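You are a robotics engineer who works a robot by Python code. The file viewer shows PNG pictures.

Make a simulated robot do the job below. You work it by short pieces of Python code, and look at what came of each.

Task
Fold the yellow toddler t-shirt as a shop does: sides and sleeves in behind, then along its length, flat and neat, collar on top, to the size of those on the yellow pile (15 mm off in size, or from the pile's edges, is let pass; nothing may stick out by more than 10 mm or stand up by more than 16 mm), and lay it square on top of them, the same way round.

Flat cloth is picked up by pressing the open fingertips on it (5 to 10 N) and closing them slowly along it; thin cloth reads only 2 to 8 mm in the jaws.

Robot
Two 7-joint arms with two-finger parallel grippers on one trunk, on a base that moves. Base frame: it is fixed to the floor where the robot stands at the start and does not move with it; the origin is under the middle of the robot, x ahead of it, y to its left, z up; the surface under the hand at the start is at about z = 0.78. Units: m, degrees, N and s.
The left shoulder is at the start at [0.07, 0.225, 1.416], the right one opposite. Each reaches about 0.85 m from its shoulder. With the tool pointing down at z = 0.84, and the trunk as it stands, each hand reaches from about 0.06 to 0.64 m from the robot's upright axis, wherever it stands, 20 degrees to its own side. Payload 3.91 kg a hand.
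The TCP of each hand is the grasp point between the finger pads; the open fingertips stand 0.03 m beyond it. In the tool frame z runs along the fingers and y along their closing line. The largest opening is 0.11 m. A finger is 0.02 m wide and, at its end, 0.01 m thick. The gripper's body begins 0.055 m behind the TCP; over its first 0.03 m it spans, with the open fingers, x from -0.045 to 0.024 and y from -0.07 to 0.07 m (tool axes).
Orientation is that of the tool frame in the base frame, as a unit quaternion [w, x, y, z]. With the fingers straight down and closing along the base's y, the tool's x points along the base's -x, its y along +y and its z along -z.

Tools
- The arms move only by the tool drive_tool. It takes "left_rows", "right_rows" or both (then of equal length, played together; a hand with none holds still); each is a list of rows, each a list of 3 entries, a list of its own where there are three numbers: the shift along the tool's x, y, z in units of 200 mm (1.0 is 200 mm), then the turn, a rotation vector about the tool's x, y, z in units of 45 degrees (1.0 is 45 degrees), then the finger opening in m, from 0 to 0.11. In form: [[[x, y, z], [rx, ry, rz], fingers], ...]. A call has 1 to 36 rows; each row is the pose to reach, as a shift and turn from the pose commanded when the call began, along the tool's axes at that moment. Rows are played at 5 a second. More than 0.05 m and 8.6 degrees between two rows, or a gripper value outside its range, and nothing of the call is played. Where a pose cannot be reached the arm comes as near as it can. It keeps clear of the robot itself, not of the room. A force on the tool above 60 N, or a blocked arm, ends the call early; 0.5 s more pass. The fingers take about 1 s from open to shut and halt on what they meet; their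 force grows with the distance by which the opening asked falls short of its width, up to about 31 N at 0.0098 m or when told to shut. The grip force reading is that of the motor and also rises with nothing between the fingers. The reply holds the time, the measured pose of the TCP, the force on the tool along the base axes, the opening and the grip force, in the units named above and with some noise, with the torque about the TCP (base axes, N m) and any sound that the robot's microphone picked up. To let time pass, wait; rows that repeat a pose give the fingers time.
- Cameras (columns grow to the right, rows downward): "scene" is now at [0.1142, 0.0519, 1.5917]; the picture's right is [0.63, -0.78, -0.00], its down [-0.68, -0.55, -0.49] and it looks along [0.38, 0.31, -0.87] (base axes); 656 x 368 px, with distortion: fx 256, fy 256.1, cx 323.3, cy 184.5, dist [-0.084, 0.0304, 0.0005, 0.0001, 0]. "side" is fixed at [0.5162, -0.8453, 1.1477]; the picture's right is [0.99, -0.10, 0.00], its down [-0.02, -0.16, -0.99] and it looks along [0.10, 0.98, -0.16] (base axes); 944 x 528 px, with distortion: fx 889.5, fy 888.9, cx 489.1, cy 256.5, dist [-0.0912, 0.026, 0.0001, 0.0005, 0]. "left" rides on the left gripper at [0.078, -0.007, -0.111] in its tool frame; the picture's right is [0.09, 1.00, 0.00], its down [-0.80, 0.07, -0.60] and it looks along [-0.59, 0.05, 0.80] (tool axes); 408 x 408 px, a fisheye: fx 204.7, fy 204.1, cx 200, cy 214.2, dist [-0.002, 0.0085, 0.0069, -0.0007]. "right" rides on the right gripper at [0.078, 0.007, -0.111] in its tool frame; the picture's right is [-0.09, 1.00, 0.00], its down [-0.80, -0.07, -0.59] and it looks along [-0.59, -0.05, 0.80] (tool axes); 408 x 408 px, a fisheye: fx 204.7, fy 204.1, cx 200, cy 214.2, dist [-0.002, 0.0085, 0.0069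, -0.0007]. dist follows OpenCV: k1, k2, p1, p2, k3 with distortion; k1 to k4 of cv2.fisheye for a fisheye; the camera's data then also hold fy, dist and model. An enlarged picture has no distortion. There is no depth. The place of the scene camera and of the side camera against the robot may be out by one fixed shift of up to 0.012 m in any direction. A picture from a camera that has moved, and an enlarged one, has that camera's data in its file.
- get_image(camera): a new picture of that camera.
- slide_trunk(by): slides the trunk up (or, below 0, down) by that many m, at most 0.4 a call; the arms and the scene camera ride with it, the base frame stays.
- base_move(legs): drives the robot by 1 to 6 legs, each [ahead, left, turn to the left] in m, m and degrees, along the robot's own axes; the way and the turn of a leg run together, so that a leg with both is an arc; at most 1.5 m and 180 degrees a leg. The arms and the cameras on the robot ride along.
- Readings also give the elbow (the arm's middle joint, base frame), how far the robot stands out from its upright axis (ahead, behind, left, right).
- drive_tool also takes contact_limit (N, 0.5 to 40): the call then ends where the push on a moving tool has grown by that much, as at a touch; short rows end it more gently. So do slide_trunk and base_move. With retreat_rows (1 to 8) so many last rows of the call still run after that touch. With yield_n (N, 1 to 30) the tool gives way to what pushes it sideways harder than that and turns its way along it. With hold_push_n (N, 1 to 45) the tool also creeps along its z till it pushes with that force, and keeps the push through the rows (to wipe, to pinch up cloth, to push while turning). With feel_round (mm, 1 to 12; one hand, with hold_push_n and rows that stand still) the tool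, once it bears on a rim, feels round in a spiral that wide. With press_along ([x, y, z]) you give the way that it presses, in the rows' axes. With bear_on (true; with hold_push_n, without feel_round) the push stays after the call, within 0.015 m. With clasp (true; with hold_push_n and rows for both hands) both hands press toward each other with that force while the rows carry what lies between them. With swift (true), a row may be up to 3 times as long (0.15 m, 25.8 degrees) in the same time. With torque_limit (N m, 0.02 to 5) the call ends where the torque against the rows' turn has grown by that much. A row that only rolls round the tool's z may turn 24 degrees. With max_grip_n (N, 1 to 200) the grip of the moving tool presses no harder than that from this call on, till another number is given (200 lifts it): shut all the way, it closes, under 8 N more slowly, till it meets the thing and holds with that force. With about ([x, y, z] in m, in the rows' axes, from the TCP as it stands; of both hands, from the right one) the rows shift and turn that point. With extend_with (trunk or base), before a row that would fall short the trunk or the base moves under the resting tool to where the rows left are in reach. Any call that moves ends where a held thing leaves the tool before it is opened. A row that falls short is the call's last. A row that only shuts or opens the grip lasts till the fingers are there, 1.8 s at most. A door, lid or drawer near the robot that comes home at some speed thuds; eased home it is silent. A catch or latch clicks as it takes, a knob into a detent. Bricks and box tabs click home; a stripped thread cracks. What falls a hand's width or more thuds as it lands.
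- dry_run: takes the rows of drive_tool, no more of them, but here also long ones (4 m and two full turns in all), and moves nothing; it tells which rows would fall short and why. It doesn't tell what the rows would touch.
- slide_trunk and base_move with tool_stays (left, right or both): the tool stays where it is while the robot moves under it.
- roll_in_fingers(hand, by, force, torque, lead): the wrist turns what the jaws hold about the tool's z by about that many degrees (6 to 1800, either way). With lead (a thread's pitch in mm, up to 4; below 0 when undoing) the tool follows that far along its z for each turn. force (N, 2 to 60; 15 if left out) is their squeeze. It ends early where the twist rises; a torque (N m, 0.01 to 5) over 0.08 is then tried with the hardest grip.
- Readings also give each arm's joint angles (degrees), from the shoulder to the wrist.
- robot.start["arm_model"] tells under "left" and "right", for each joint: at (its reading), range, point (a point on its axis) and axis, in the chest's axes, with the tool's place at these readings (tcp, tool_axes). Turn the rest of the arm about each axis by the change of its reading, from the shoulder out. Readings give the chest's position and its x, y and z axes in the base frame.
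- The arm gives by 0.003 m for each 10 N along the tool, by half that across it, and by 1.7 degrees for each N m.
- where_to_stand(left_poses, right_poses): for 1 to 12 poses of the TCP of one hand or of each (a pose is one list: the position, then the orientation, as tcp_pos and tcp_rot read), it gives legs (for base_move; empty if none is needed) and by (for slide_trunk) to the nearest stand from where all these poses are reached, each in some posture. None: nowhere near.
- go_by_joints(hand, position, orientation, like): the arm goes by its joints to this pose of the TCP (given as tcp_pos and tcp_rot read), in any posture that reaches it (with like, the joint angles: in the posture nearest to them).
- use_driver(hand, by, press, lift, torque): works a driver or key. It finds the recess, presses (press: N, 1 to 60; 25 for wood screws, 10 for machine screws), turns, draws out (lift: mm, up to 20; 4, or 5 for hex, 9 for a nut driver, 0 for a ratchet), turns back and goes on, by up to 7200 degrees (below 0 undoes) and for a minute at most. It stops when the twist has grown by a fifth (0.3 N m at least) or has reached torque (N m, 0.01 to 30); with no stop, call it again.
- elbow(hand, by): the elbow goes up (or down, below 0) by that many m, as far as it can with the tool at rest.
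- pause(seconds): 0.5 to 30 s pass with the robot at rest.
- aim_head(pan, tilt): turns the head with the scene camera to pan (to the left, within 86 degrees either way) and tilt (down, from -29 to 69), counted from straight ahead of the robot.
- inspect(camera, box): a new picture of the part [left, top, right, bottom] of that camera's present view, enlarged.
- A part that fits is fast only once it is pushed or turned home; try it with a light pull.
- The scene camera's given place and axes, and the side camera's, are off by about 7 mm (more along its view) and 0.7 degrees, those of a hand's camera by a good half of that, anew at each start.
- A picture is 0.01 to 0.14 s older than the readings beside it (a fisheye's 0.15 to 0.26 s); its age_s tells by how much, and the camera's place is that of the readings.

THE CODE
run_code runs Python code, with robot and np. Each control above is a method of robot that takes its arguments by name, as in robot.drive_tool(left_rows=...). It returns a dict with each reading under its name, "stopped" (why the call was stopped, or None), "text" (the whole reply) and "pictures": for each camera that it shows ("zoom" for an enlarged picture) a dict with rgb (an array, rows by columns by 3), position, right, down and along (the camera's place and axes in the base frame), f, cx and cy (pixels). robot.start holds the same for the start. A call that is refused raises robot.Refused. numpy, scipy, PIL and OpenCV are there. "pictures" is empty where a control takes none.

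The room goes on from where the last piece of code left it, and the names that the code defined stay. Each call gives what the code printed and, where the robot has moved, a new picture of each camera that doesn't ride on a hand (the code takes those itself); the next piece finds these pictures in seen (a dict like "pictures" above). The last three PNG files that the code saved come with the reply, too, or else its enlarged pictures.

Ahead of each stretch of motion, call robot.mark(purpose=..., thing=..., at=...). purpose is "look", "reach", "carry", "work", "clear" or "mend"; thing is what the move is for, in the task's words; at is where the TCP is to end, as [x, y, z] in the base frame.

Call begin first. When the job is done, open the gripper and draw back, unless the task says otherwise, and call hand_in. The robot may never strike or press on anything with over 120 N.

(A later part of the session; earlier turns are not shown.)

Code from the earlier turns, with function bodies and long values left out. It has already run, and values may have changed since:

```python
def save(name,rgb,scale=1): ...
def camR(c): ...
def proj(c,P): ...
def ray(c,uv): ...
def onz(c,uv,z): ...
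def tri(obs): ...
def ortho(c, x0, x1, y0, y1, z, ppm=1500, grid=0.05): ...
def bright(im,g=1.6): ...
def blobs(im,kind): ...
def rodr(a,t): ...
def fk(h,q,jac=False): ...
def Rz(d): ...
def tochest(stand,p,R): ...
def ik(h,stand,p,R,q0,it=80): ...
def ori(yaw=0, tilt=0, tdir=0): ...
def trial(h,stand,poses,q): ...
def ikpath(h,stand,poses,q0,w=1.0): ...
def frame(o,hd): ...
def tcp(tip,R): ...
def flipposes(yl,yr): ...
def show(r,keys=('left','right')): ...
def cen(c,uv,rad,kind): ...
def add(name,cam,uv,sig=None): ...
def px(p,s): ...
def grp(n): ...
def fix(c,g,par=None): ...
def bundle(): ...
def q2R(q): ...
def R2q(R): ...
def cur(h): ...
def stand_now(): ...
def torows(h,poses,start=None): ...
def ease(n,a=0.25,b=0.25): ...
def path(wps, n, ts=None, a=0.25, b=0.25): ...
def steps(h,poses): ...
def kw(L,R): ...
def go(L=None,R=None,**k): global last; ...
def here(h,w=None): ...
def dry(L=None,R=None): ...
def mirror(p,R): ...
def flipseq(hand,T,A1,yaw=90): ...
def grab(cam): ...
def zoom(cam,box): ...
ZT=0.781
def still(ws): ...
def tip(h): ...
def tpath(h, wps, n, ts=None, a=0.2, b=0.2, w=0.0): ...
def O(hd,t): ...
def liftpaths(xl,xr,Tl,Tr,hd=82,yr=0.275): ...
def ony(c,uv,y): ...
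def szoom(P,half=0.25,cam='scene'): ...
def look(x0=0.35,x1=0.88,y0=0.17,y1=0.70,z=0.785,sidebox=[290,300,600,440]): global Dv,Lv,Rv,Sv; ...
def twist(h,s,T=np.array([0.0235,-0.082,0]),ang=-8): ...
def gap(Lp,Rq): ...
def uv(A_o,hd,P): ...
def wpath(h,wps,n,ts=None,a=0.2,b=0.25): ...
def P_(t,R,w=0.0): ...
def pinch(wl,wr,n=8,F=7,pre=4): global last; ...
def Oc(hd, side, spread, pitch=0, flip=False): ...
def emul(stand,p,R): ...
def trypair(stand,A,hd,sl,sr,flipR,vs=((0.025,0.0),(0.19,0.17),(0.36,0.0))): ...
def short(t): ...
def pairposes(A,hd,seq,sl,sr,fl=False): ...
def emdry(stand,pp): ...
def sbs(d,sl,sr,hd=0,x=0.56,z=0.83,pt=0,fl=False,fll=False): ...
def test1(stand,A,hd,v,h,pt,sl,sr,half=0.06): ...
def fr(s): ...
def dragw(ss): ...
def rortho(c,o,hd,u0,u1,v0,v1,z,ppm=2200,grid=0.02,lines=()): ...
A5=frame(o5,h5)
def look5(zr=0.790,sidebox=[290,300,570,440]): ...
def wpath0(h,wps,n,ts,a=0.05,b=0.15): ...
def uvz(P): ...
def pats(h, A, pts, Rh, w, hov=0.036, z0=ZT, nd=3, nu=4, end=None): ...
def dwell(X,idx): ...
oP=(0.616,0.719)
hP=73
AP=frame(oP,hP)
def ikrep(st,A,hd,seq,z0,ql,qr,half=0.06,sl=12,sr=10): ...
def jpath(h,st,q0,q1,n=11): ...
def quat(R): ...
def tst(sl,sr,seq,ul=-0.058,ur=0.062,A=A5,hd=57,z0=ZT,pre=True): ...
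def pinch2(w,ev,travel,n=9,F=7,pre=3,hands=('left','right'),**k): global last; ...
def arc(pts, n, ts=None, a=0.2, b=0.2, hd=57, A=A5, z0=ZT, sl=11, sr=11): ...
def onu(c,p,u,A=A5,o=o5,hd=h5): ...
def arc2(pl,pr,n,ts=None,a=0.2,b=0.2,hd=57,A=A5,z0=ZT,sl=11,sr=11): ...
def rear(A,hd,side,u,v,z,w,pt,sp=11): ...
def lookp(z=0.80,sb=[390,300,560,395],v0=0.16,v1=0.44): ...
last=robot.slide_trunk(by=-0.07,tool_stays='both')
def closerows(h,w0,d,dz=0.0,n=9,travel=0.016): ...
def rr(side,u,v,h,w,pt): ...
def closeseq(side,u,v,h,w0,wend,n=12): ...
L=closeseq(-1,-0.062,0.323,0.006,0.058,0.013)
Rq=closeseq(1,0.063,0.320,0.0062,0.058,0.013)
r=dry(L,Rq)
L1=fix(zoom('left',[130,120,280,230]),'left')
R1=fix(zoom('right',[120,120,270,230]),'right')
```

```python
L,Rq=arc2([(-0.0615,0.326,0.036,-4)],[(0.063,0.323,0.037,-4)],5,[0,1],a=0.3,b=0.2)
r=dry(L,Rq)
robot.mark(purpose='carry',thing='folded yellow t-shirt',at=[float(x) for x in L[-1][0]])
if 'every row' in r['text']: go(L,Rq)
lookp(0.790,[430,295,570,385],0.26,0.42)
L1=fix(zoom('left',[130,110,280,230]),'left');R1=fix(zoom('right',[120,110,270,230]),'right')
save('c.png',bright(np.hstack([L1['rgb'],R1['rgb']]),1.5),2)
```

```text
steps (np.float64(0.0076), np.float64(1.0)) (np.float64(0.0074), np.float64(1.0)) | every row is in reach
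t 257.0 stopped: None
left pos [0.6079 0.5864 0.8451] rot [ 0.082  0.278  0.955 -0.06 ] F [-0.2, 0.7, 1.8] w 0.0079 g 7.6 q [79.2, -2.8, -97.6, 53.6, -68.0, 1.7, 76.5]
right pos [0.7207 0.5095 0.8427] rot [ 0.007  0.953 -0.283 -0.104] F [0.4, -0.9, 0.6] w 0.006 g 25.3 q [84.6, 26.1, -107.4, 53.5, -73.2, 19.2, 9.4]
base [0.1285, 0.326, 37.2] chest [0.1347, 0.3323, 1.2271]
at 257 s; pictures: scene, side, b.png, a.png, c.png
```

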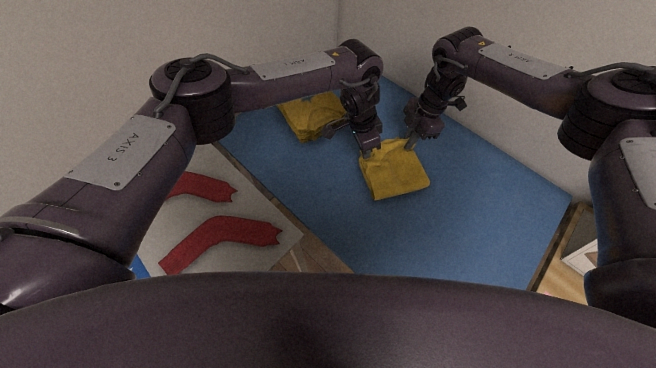

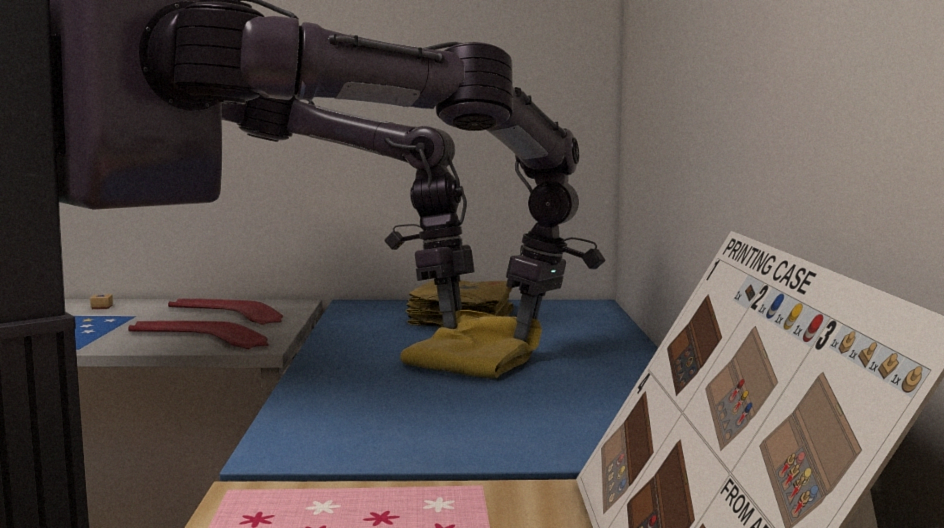

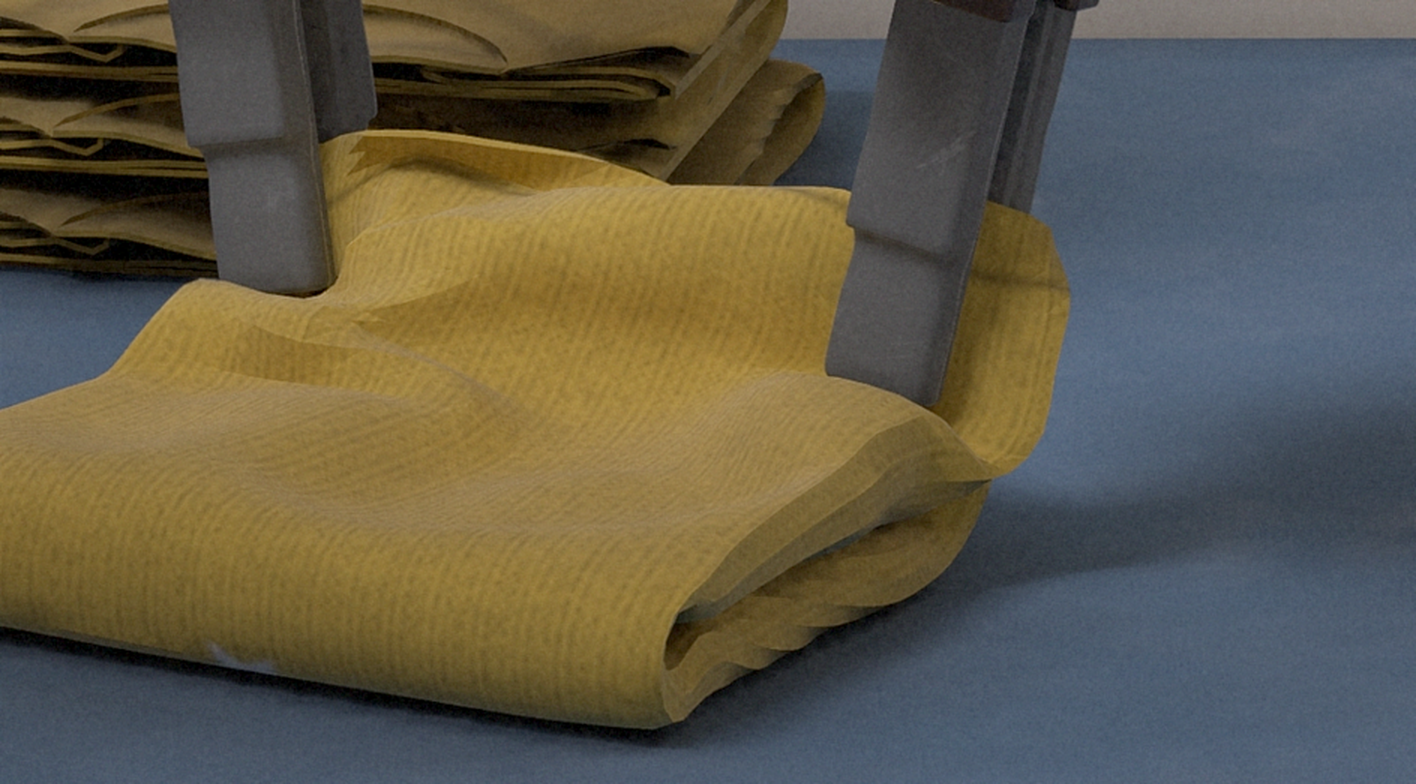

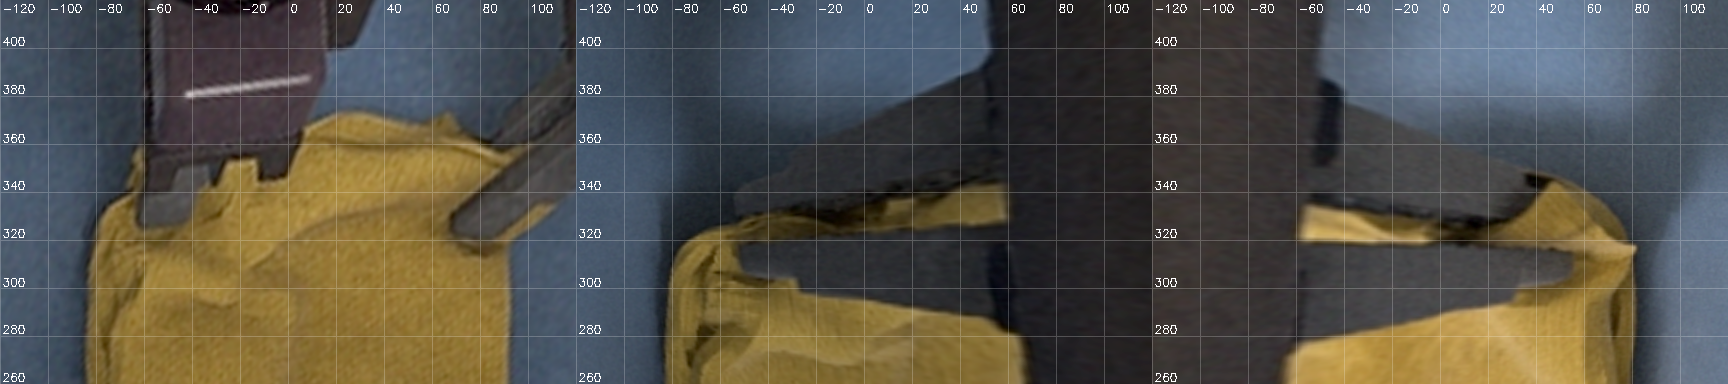

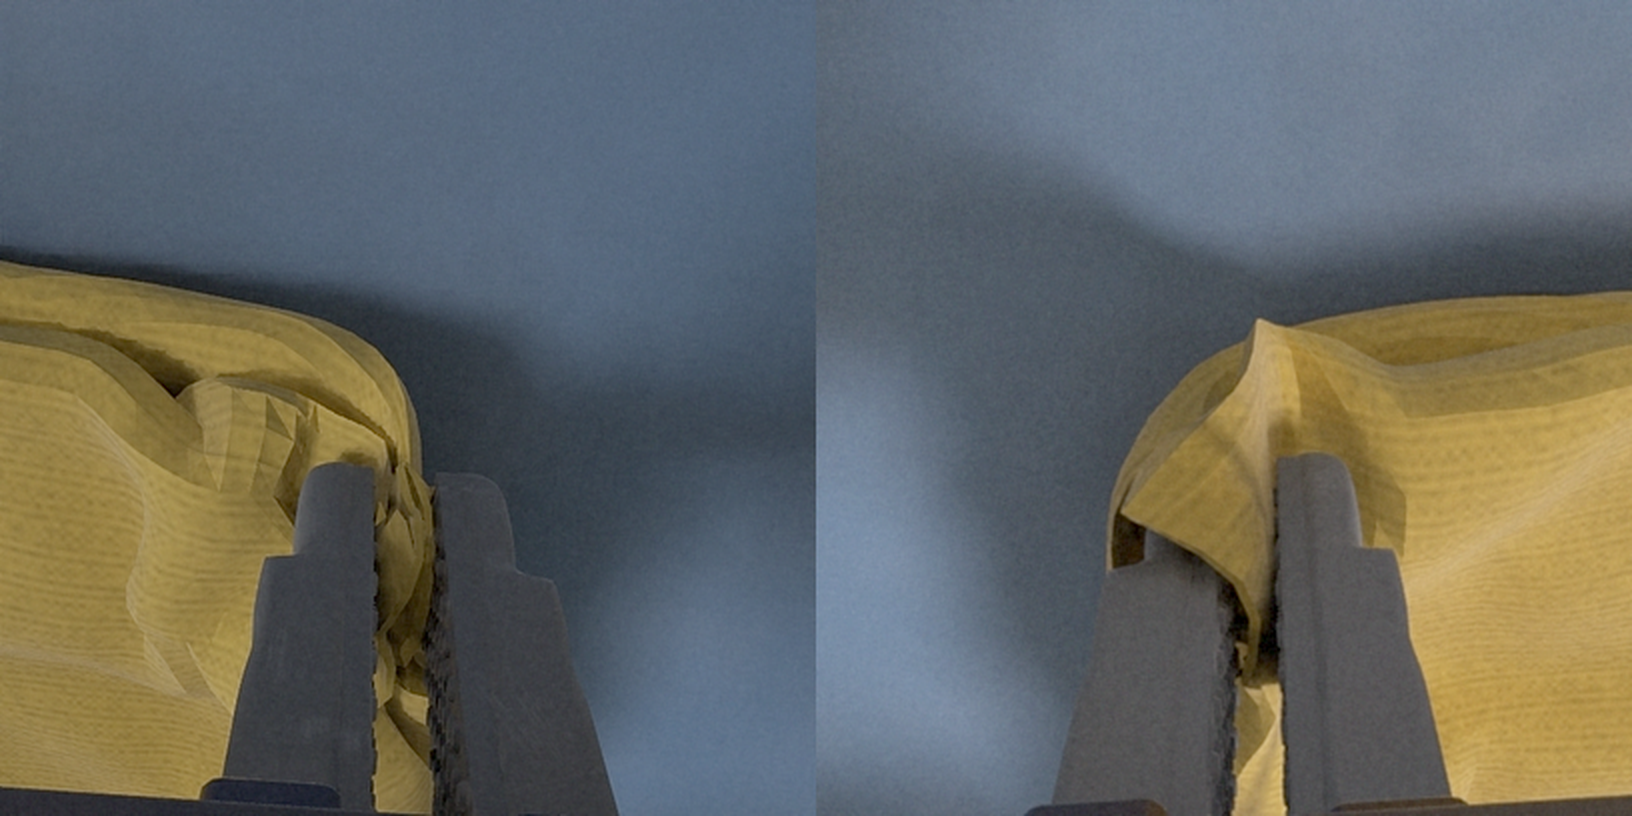

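```python
ql=last['left_joint angles'];qr=last['right_joint angles']
for st in [(0.13,0.328,50,1.227),(0.14,0.335,54,1.227)]:
    print(st)
    ikrep(st,AP,73,[(0.02,0.19,10),(0.10,0.185,20),(0.175,0.17,30),(0.175,0.15,35),(0.10,0.10,40),(0.05,0.03,50),(0.045,0.02,60)],0.84,ql,qr,half=0.0625,sl=11,sr=11)
```

```text
(0.13, 0.328, 50, 1.227)
left
   (0.02, 0.19, 10) [ 109.   -1. -106.   60.  -73.   16.   85.] 0.0 0.0 elbow [0.2  0.72 1.32] wrist [0.51 0.73 1.24]
   (0.1, 0.185, 20) [ 108.   -5. -114.   49.  -66.   13.   79.] 0.0 0.0 elbow [0.22 0.71 1.31] wrist [0.52 0.77 1.23]
   (0.175, 0.17, 30) [ 102.   -9. -118.   35.  -60.    7.   70.] 0.0 0.0 elbow [0.24 0.7  1.28] wrist [0.54 0.81 1.2 ]
   (0.175, 0.15, 35) [  99.   -5. -115.   42.  -58.   -5.   72.] 0.0 0.0 elbow [0.23 0.72 1.27] wrist [0.53 0.8  1.17]
   (0.1, 0.1, 40) [  97.   -1. -113.   65.  -60.  -24.   85.] 0.0 0.0 elbow [0.21 0.73 1.26] wrist [0.5  0.71 1.11]
   (0.05, 0.03, 50) [  86.   -4. -115.   69.  -59.  -46.   91.] 0.0 0.0 elbow [0.22 0.72 1.2 ] wrist [0.48 0.64 1.01]
   (0.045, 0.02, 60) [  79.   -6. -114.   67.  -56.  -61.   87.] 0.0 0.0 elbow [0.23 0.71 1.17] wrist [0.47 0.61 0.97]
right
   (0.02, 0.19, 10) [ 110.   19. -118.   50.  -73.   37.   11.] 0.0 0.0 elbow [0.59 0.39 1.32] wrist [0.71 0.67 1.24]
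   (0.1, 0.185, 20) [ 104.    9. -121.   32.  -61.   41.   11.] 0.0 0.0 elbow [0.56 0.44 1.29] wrist [0.72 0.71 1.23]
   (0.175, 0.17, 30) [  96.   -0. -139.   16.  -30.   53.   32.] 0.0 0.0 elbow [0.53 0.47 1.24] wrist [0.74 0.75 1.2 ]
   (0.175, 0.15, 35) [  97.    8. -126.   30.  -33.   37.   23.] 0.0 0.0 elbow [0.56 0.44 1.25] wrist [0.73 0.74 1.17]
   (0.1, 0.1, 40) [  97.   33. -118.   68.  -27.   13.   20.] 0.0 0.0 elbow [0.63 0.34 1.25] wrist [0.7  0.65 1.11]
   (0.05, 0.03, 50) [  85.   45. -116.   81.   -9.    1.   10.] 0.0 0.0 elbow [0.64 0.27 1.2 ] wrist [0.68 0.58 1.01]
   (0.045, 0.02, 60) [  76.   48. -113.   82.    5.   -1.    1.] 0.0 0.0 elbow [0.64 0.25 1.17] wrist [0.67 0.55 0.97]
(0.14, 0.335, 54, 1.227)
left
   (0.02, 0.19, 10) [ 109.   -6. -105.   58.  -73.   16.   85.] 0.0 0.0 elbow [0.2  0.72 1.32] wrist [0.51 0.73 1.24]
   (0.1, 0.185, 20) [ 108.   -9. -113.   47.  -66.   14.   78.] 0.0 0.0 elbow [0.22 0.71 1.31] wrist [0.52 0.77 1.23]
   (0.175, 0.17, 30) [ 101.  -14. -118.   32.  -60.    8.   69.] 0.0 0.0 elbow [0.24 0.69 1.27] wrist [0.54 0.81 1.2 ]
   (0.175, 0.15, 35) [  99.  -10. -114.   40.  -58.   -5.   70.] 0.0 0.0 elbow [0.23 0.71 1.27] wrist [0.53 0.8  1.17]
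   (0.1, 0.1, 40) [  96.   -5. -111.   63.  -60.  -24.   83.] 0.0 0.0 elbow [0.21 0.73 1.25] wrist [0.5  0.71 1.11]
   (0.05, 0.03, 50) [  84.   -8. -113.   68.  -58.  -47.   87.] 0.0 0.0 elbow [0.22 0.72 1.19] wrist [0.48 0.64 1.01]
   (0.045, 0.02, 60) [  78.   -8. -113.   67.  -54.  -63.   82.] 0.0 0.0 elbow [0.22 0.71 1.16] wrist [0.47 0.61 0.97]
right
   (0.02, 0.19, 10) [ 111.   30. -115.   63.  -73.   31.   15.] 0.0 0.0 elbow [0.62 0.38 1.32] wrist [0.71 0.67 1.24]
   (0.1, 0.185, 20) [ 106.   23. -115.   49.  -62.   31.   14.] 0.0 0.0 elbow [0.61 0.42 1.3 ] wrist [0.72 0.71 1.23]
   (0.175, 0.17, 30) [  99.   13. -115.   31.  -51.   33.   12.] 0.0 0.0 elbow [0.58 0.46 1.26] wrist [0.74 0.75 1.2 ]
   (0.175, 0.15, 35) [  96.   22. -109.   43.  -45.   22.   12.] 0.0 0.0 elbow [0.61 0.43 1.25] wrist [0.73 0.74 1.17]
   (0.1, 0.1, 40) [  92.   44. -106.   76.  -35.    6.   13.] 0.0 0.0 elbow [0.65 0.33 1.23] wrist [0.7  0.65 1.11]
   (0.05, 0.03, 50) [  79.   55. -107.   88.  -13.   -3.    4.] 0.0 0.0 elbow [0.66 0.27 1.18] wrist [0.68 0.58 1.01]
   (0.045, 0.02, 60) [  70.   57. -106.   88.    4.   -4.   -3.] 0.0 0.0 elbow [0.66 0.25 1.16] wrist [0.67 0.55 0.97]
at 257 s; pictures: none, as the robot has not moved
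```

```python
L,Rq=arc2([(-0.0615,0.305,0.090,0),(-0.0615,0.285,0.150,5),(-0.0615,0.292,0.200,9),(-0.0615,0.312,0.238,12)],
          [(0.063,0.303,0.091,0),(0.063,0.284,0.150,5),(0.063,0.292,0.199,9),(0.063,0.312,0.236,12)],16,[0,1,2,3,3.9],a=0.15,b=0.3)
r=dry(L,Rq)
robot.mark(purpose='carry',thing='folded yellow t-shirt',at=[float(x) for x in L[-1][0]])
if 'every row' in r['text']: go(L,Rq)
Dv=fix(zoom('side',[370,170,610,350]),'side');save('b.png',bright(Dv['rgb'],1.3),1.5)
Lv=fix(grab('left'),'left');Rv=fix(grab('right'),'right');save('c.png',bright(np.hstack([Lv['rgb'],Rv['rgb']]),1.2),2)
Sv=szoom(A5(0,0.31,0.94),0.13);save('a.png',bright(Sv['rgb'],1.3),2)
```

```text
steps (np.float64(0.0198), np.float64(1.5)) (np.float64(0.0193), np.float64(1.5)) | every row is in reach
t 261.4 stopped: None
left pos [0.5976 0.568  1.0476] rot [0.118 0.289 0.947 0.072] F [0.0, 1.2, -0.6] w 0.0079 g 8.0 q [112.4, -0.3, -103.4, 81.0, -71.7, 10.3, 101.9]
right pos [0.7108 0.494  1.0467] rot [-0.129  0.952 -0.271 -0.063] F [-0.2, -2.0, 0.9] w 0.006 g 24.6 q [112.4, 47.9, -108.1, 89.9, -72.6, 20.3, 23.9]
base [0.1285, 0.326, 37.2] chest [0.1343, 0.3315, 1.2255]
at 262 s; pictures: scene, side, b.png, c.png, a.png
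```

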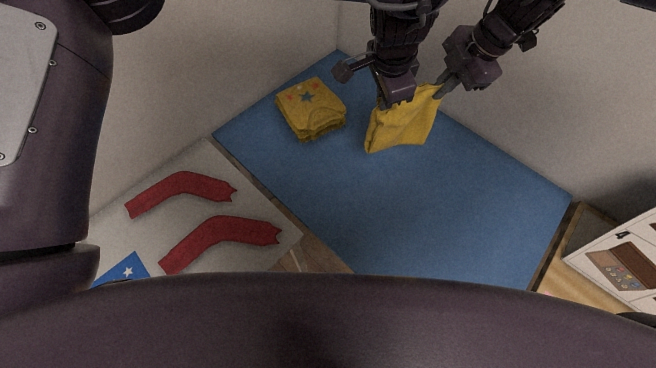

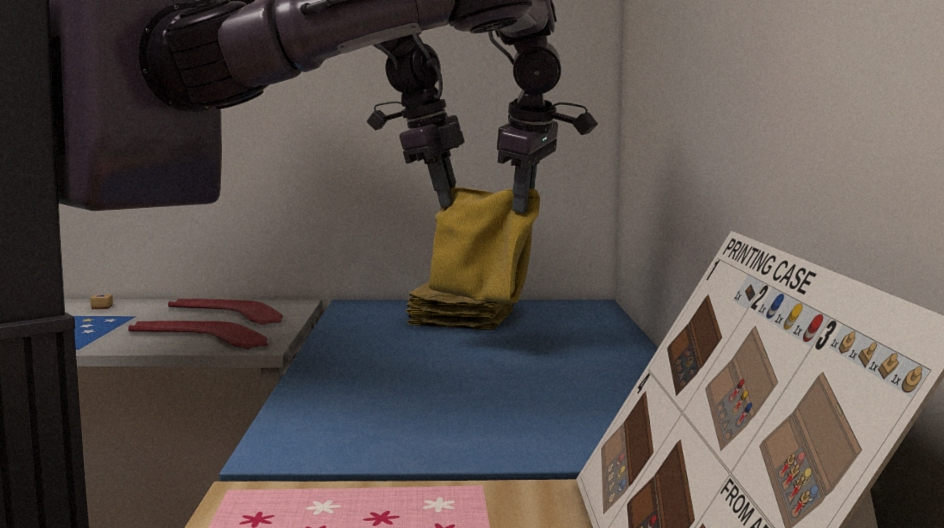

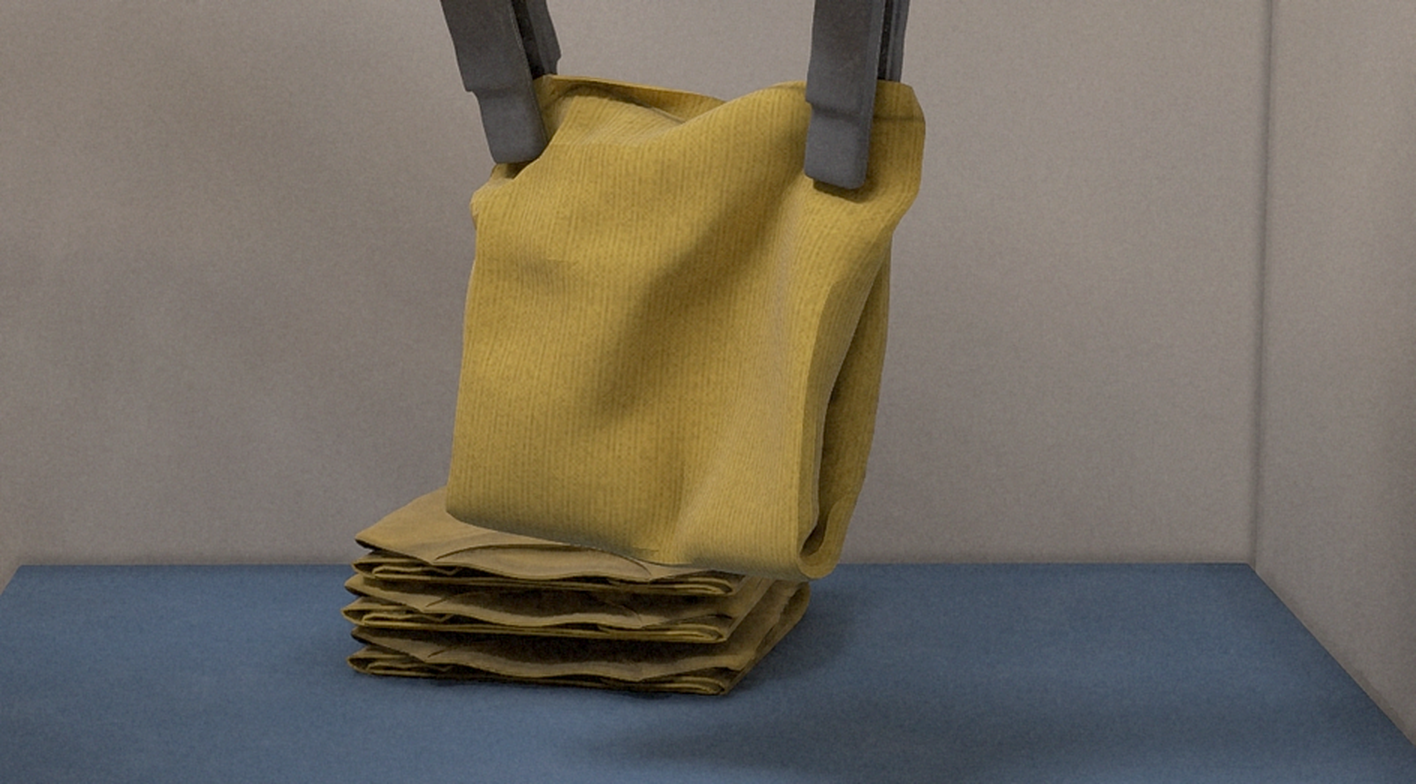

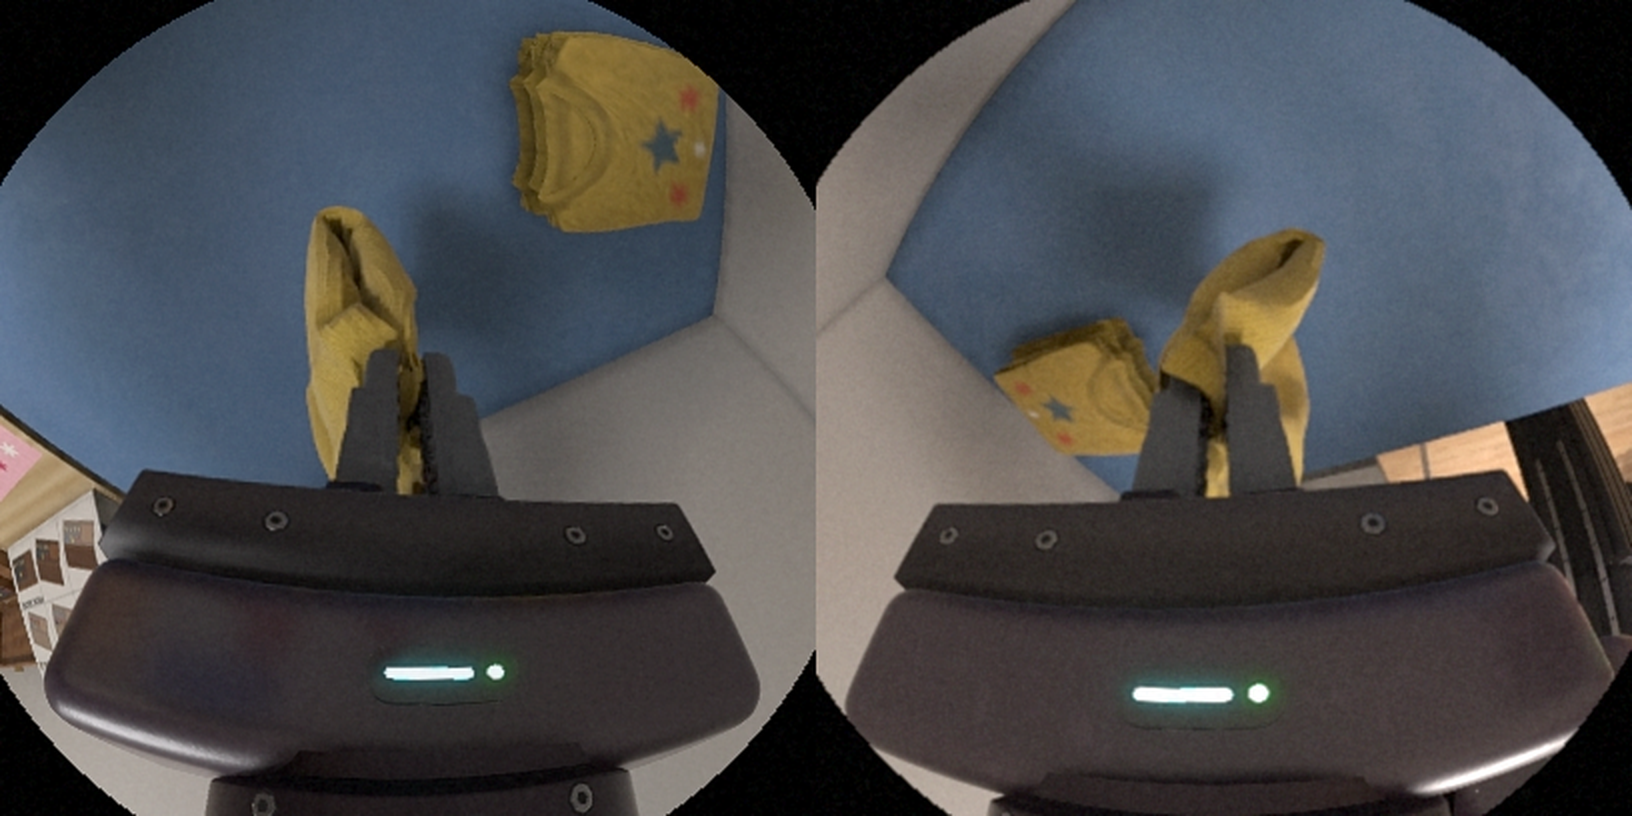

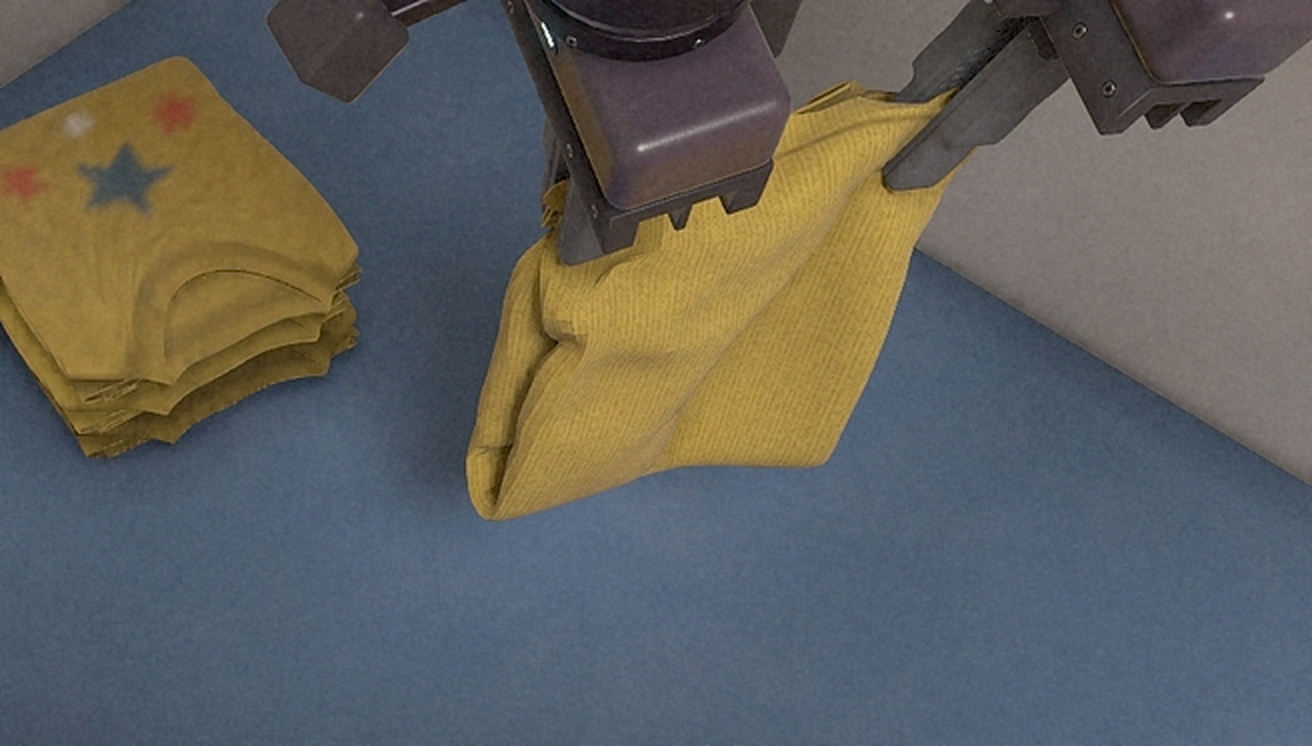

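```python
for nm,obs in (('near',[(Dv,px((452,518),1.5)),(Sv,px((488,520),2)),(Lv,px((337,210),2))]),('far',[(Dv,px((818,580),1.5)),(Sv,px((826,464),2)),(Rv,px((1305-816,234),2))])):
    P,res=tri(obs);print(nm,uvz(P),np.round(res,4))
print(uvz(tip('left')),uvz(tip('right')),last['stands out'])
```

```text
near [-0.0831  0.2879  0.1039] [0.0021 0.0042 0.0043]
far [0.0678 0.277  0.0988] [0.0007 0.0054 0.0056]
[-0.0613  0.312   0.2377] [0.0626 0.3118 0.2369] [0.62, 0.26, 0.28, 0.51]
at 262 s; pictures: none, as the robot has not moved
```

```python
robot.mark(purpose='carry',thing='folded yellow t-shirt',at=[float(x) for x in AP(-0.062,0.16,1.01)])
last=robot.base_move(legs=[[0.009,0.0,15.8]]);show(last)
def uvP(P): return np.r_[uv(oP,hP,P),round(P[2],4)]
print(uvP(tip('left')),uvP(tip('right')))
Dv=fix(zoom('side',[330,170,570,350]),'side');save('b.png',bright(Dv['rgb'],1.3),1.5)
Lv=fix(grab('left'),'left');Rv=fix(grab('right'),'right');save('c.png',bright(np.hstack([Lv['rgb'],Rv['rgb']]),1.2),2)
Sv=szoom(AP(0,0.06,0.87),0.14)
save('a.png',np.hstack([rortho(c,oP,hP,-0.12,0.12,-0.04,0.22,0.838,2400) for c in (Sv,Lv,Rv)]))
```

```text
t 263.9 stopped: None
left pos [0.5202 0.6945 1.0476] rot [0.107 0.155 0.978 0.088] F [-1.0, 1.1, 0.7] w 0.0079 g 7.6 q [112.5, -0.3, -103.4, 81.0, -71.6, 10.3, 101.9]
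right pos [0.6496 0.6541 1.0463] rot [-0.119  0.98  -0.138 -0.08 ] F [1.3, -0.8, 0.5] w 0.006 g 24.8 q [112.3, 47.9, -108.1, 89.9, -72.5, 20.2, 24.0]
base [0.1335, 0.3339, 53.3] chest [0.1399, 0.3395, 1.2255]
[-0.0789 -0.0454  1.0188] [ 0.0453 -0.046   1.0175]
at 264 s; pictures: scene, side, b.png, c.png, a.png
```

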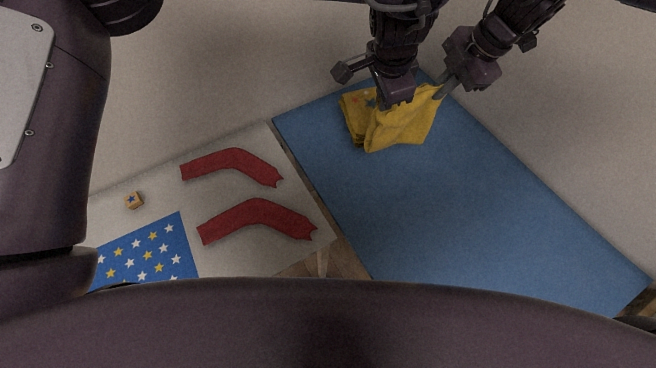

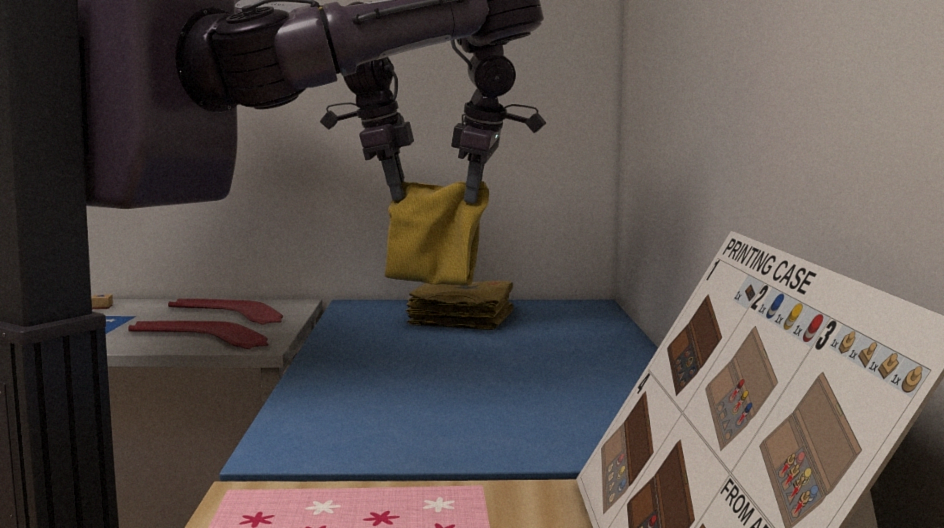

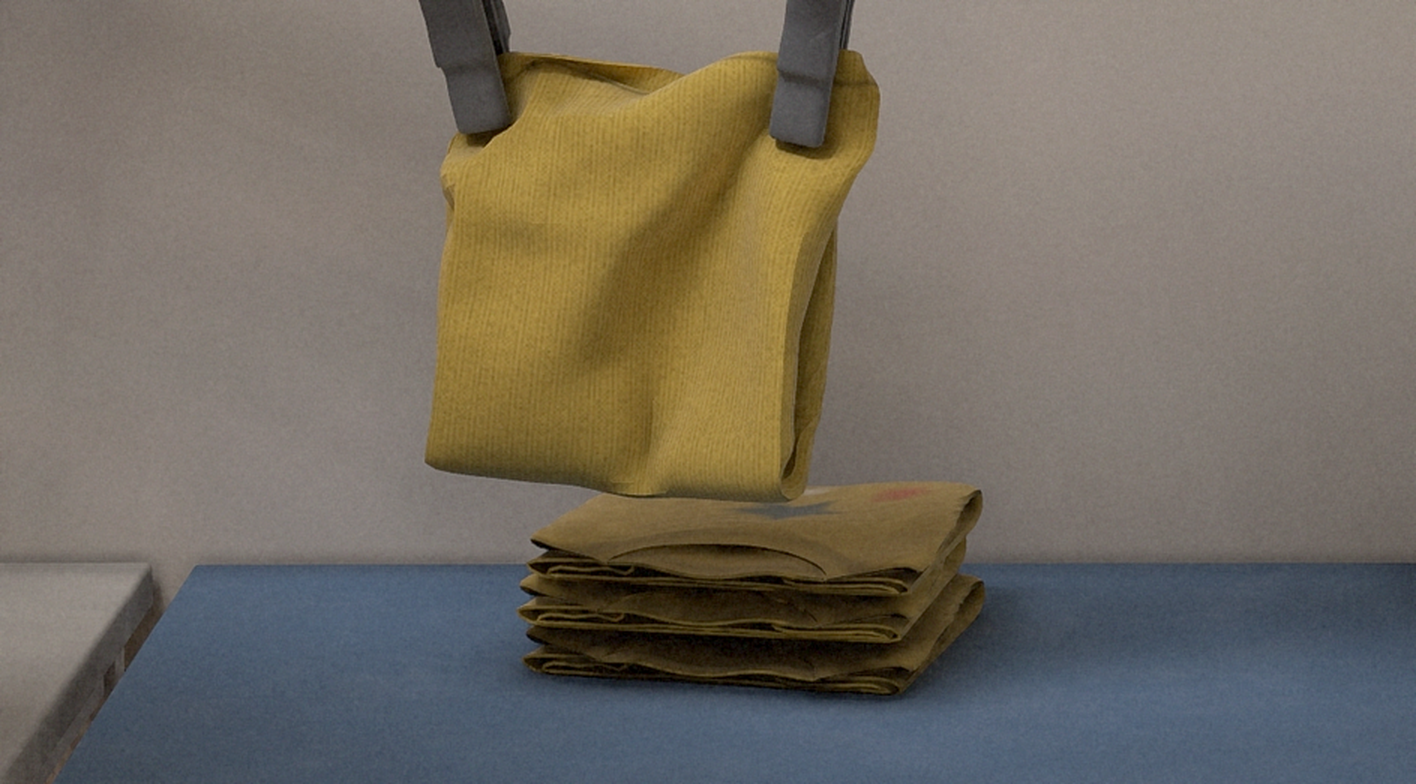

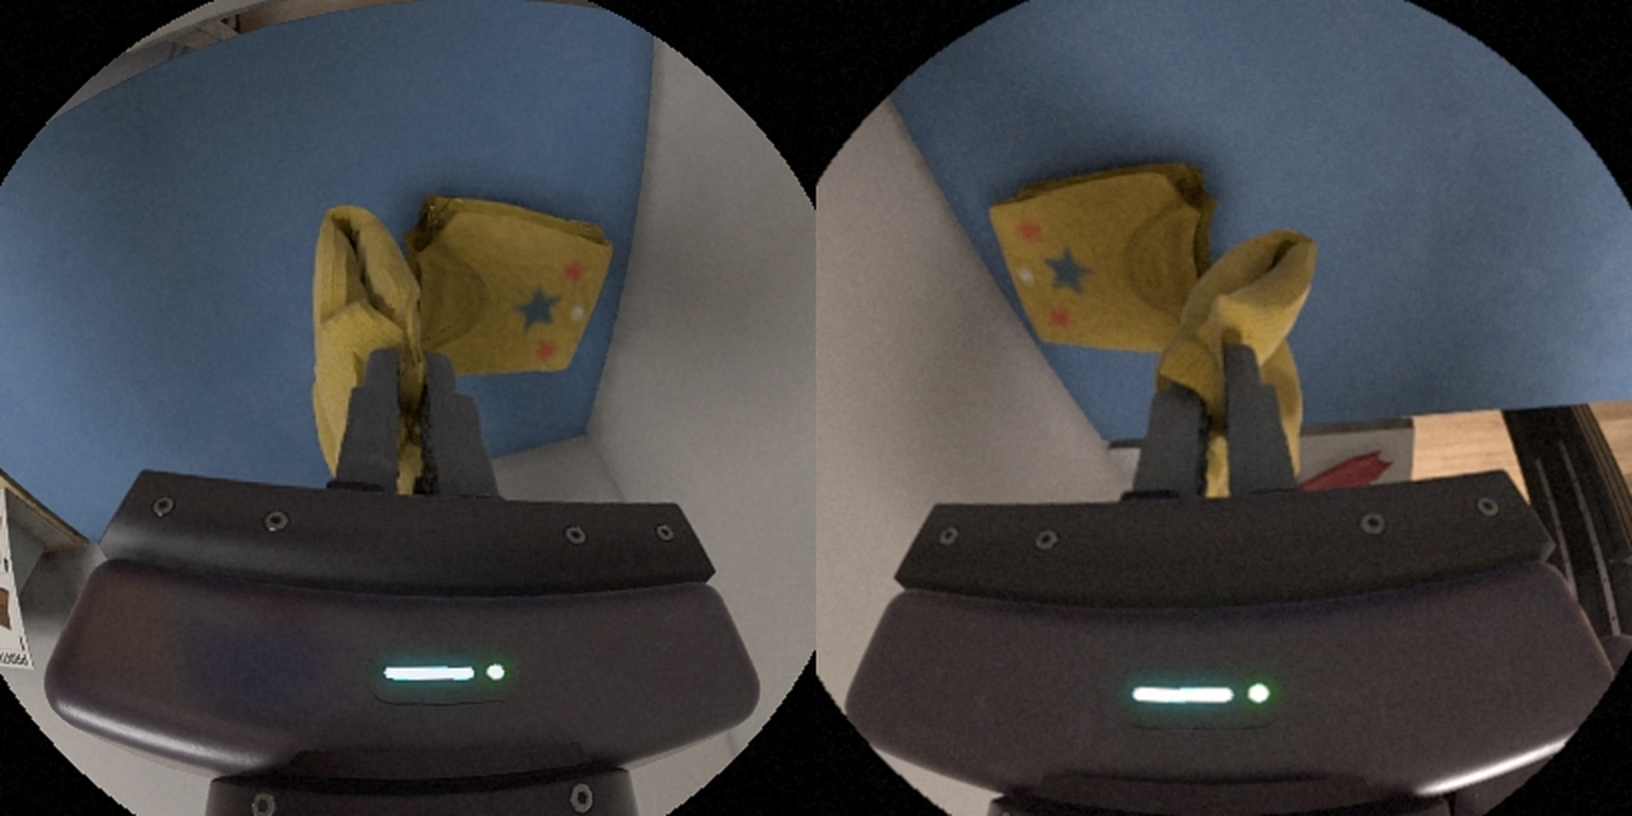

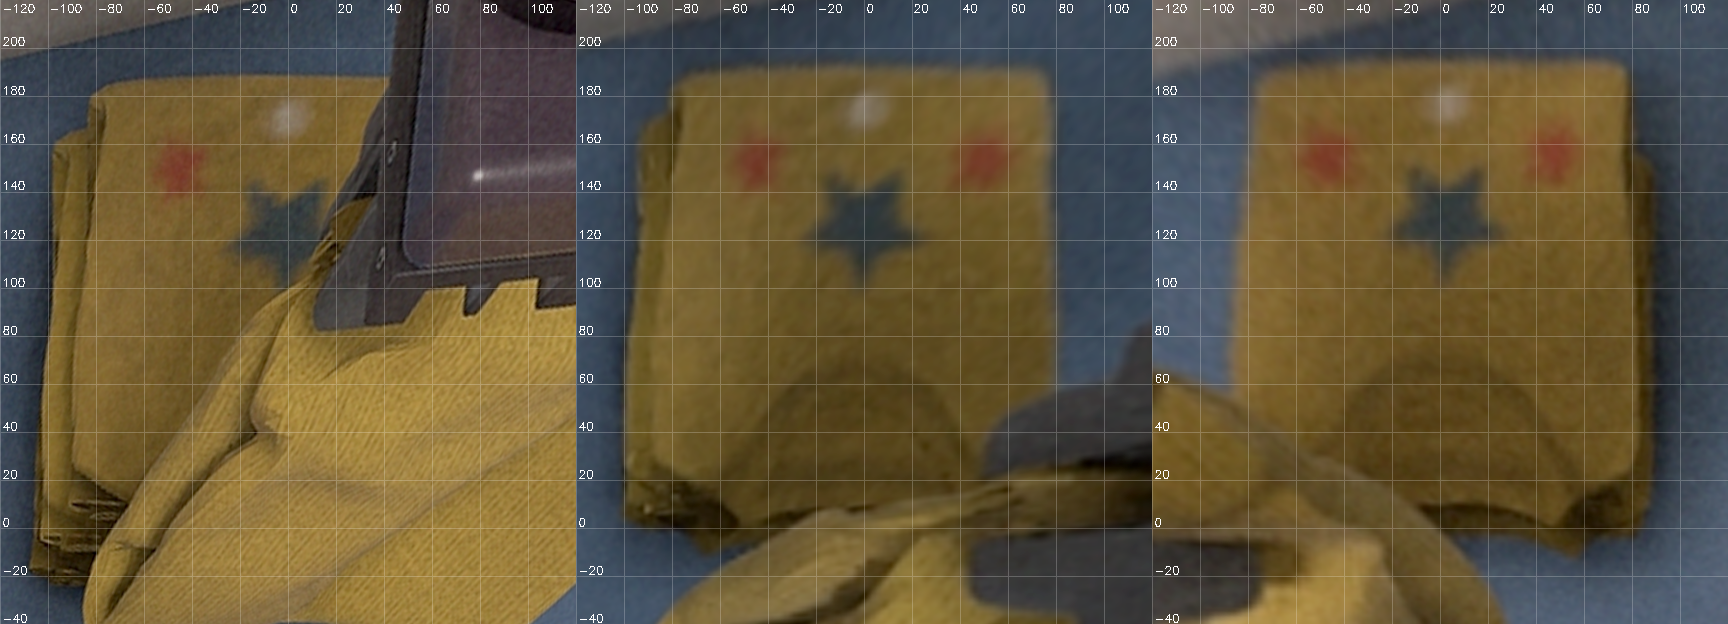

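```python
for nm,obs in (('white',[(Lv,px((577,313),2)),(Rv,px((1026-816,276),2))]),('redN',[(Lv,px((574,272),2)),(Rv,px((1060-816,318),2))]),('redF',[(Lv,px((546,351),2)),(Rv,px((1029-816,231),2)),(Dv,px((897,494),1.5))]),('blue',[(Lv,px((539,309),2)),(Rv,px((1067-816,271),2)),(Dv,px((785,511),1.5))])):
    P,res=tri(obs);print(nm,uvP(P),np.round(res,4))
def arcP(pl,pr,n,ts=None,a=0.2,b=0.2,sl=11,sr=11): return arc2(pl,pr,n,ts,a,b,hd=73,A=AP,z0=0.0,sl=sl,sr=sr)
L,Rq=arcP([(-0.068,0.07,1.016,22),(-0.061,0.178,1.004,35)],[(0.057,0.07,1.016,22),(0.064,0.178,1.005,35)],14,[0,1,2],a=0.3,b=0.4)
r=dry(L,Rq);gap(L,Rq)
def lookP(z=0.838,sb=[370,190,570,340],half=0.14):
    global Sv,Dv,Lv,Rv
    Dv=fix(zoom('side',sb),'side');save('b.png',bright(Dv['rgb'],1.4),1.5)
    Lv=fix(grab('left'),'left');Rv=fix(grab('right'),'right');save('c.png',bright(np.hstack([Lv['rgb'],Rv['rgb']]),1.3),2)
    Sv=szoom(AP(0,0.09,0.85),half)
    save('a.png',np.hstack([rortho(c,oP,hP,-0.12,0.12,-0.04,0.23,z,2400) for c in (Sv,Lv,Rv)]))
if 'every row' in r['text']:
    go(L,Rq);lookP()
```

```text
white [0.0024 0.1761 0.8371] [0.0008 0.0008]
redN [-0.045   0.1508  0.8413] [0.0003 0.0003]
redF [0.0472 0.1515 0.8414] [0.0009 0.0016 0.002 ]
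blue [0.0007 0.13   0.8352] [0.0005 0.0014 0.0017]
steps (np.float64(0.0211), np.float64(2.5)) (np.float64(0.0213), np.float64(2.5)) | every row is in reach
[0.124 0.124 0.125 0.125 0.125 0.125 0.125 0.125 0.125 0.125 0.125 0.125 0.125 0.125]
t 267.7 stopped: None
left pos [0.5999 0.8923 1.0281] rot [0.134 0.169 0.935 0.28 ] F [-0.7, 0.7, -2.2] w 0.0079 g 7.3 q [104.8, -10.8, -121.8, 44.4, -56.2, 2.9, 78.2]
right pos [0.7302 0.8525 1.029 ] rot [-0.31   0.943 -0.113 -0.045] F [1.6, -1.8, 0.0] w 0.006 g 24.5 q [97.9, 22.8, -106.4, 45.1, -47.5, 21.0, 10.9]
base [0.1335, 0.334, 53.3] chest [0.1406, 0.3404, 1.2256]
at 268 s; pictures: scene, side, b.png, c.png, a.png
```

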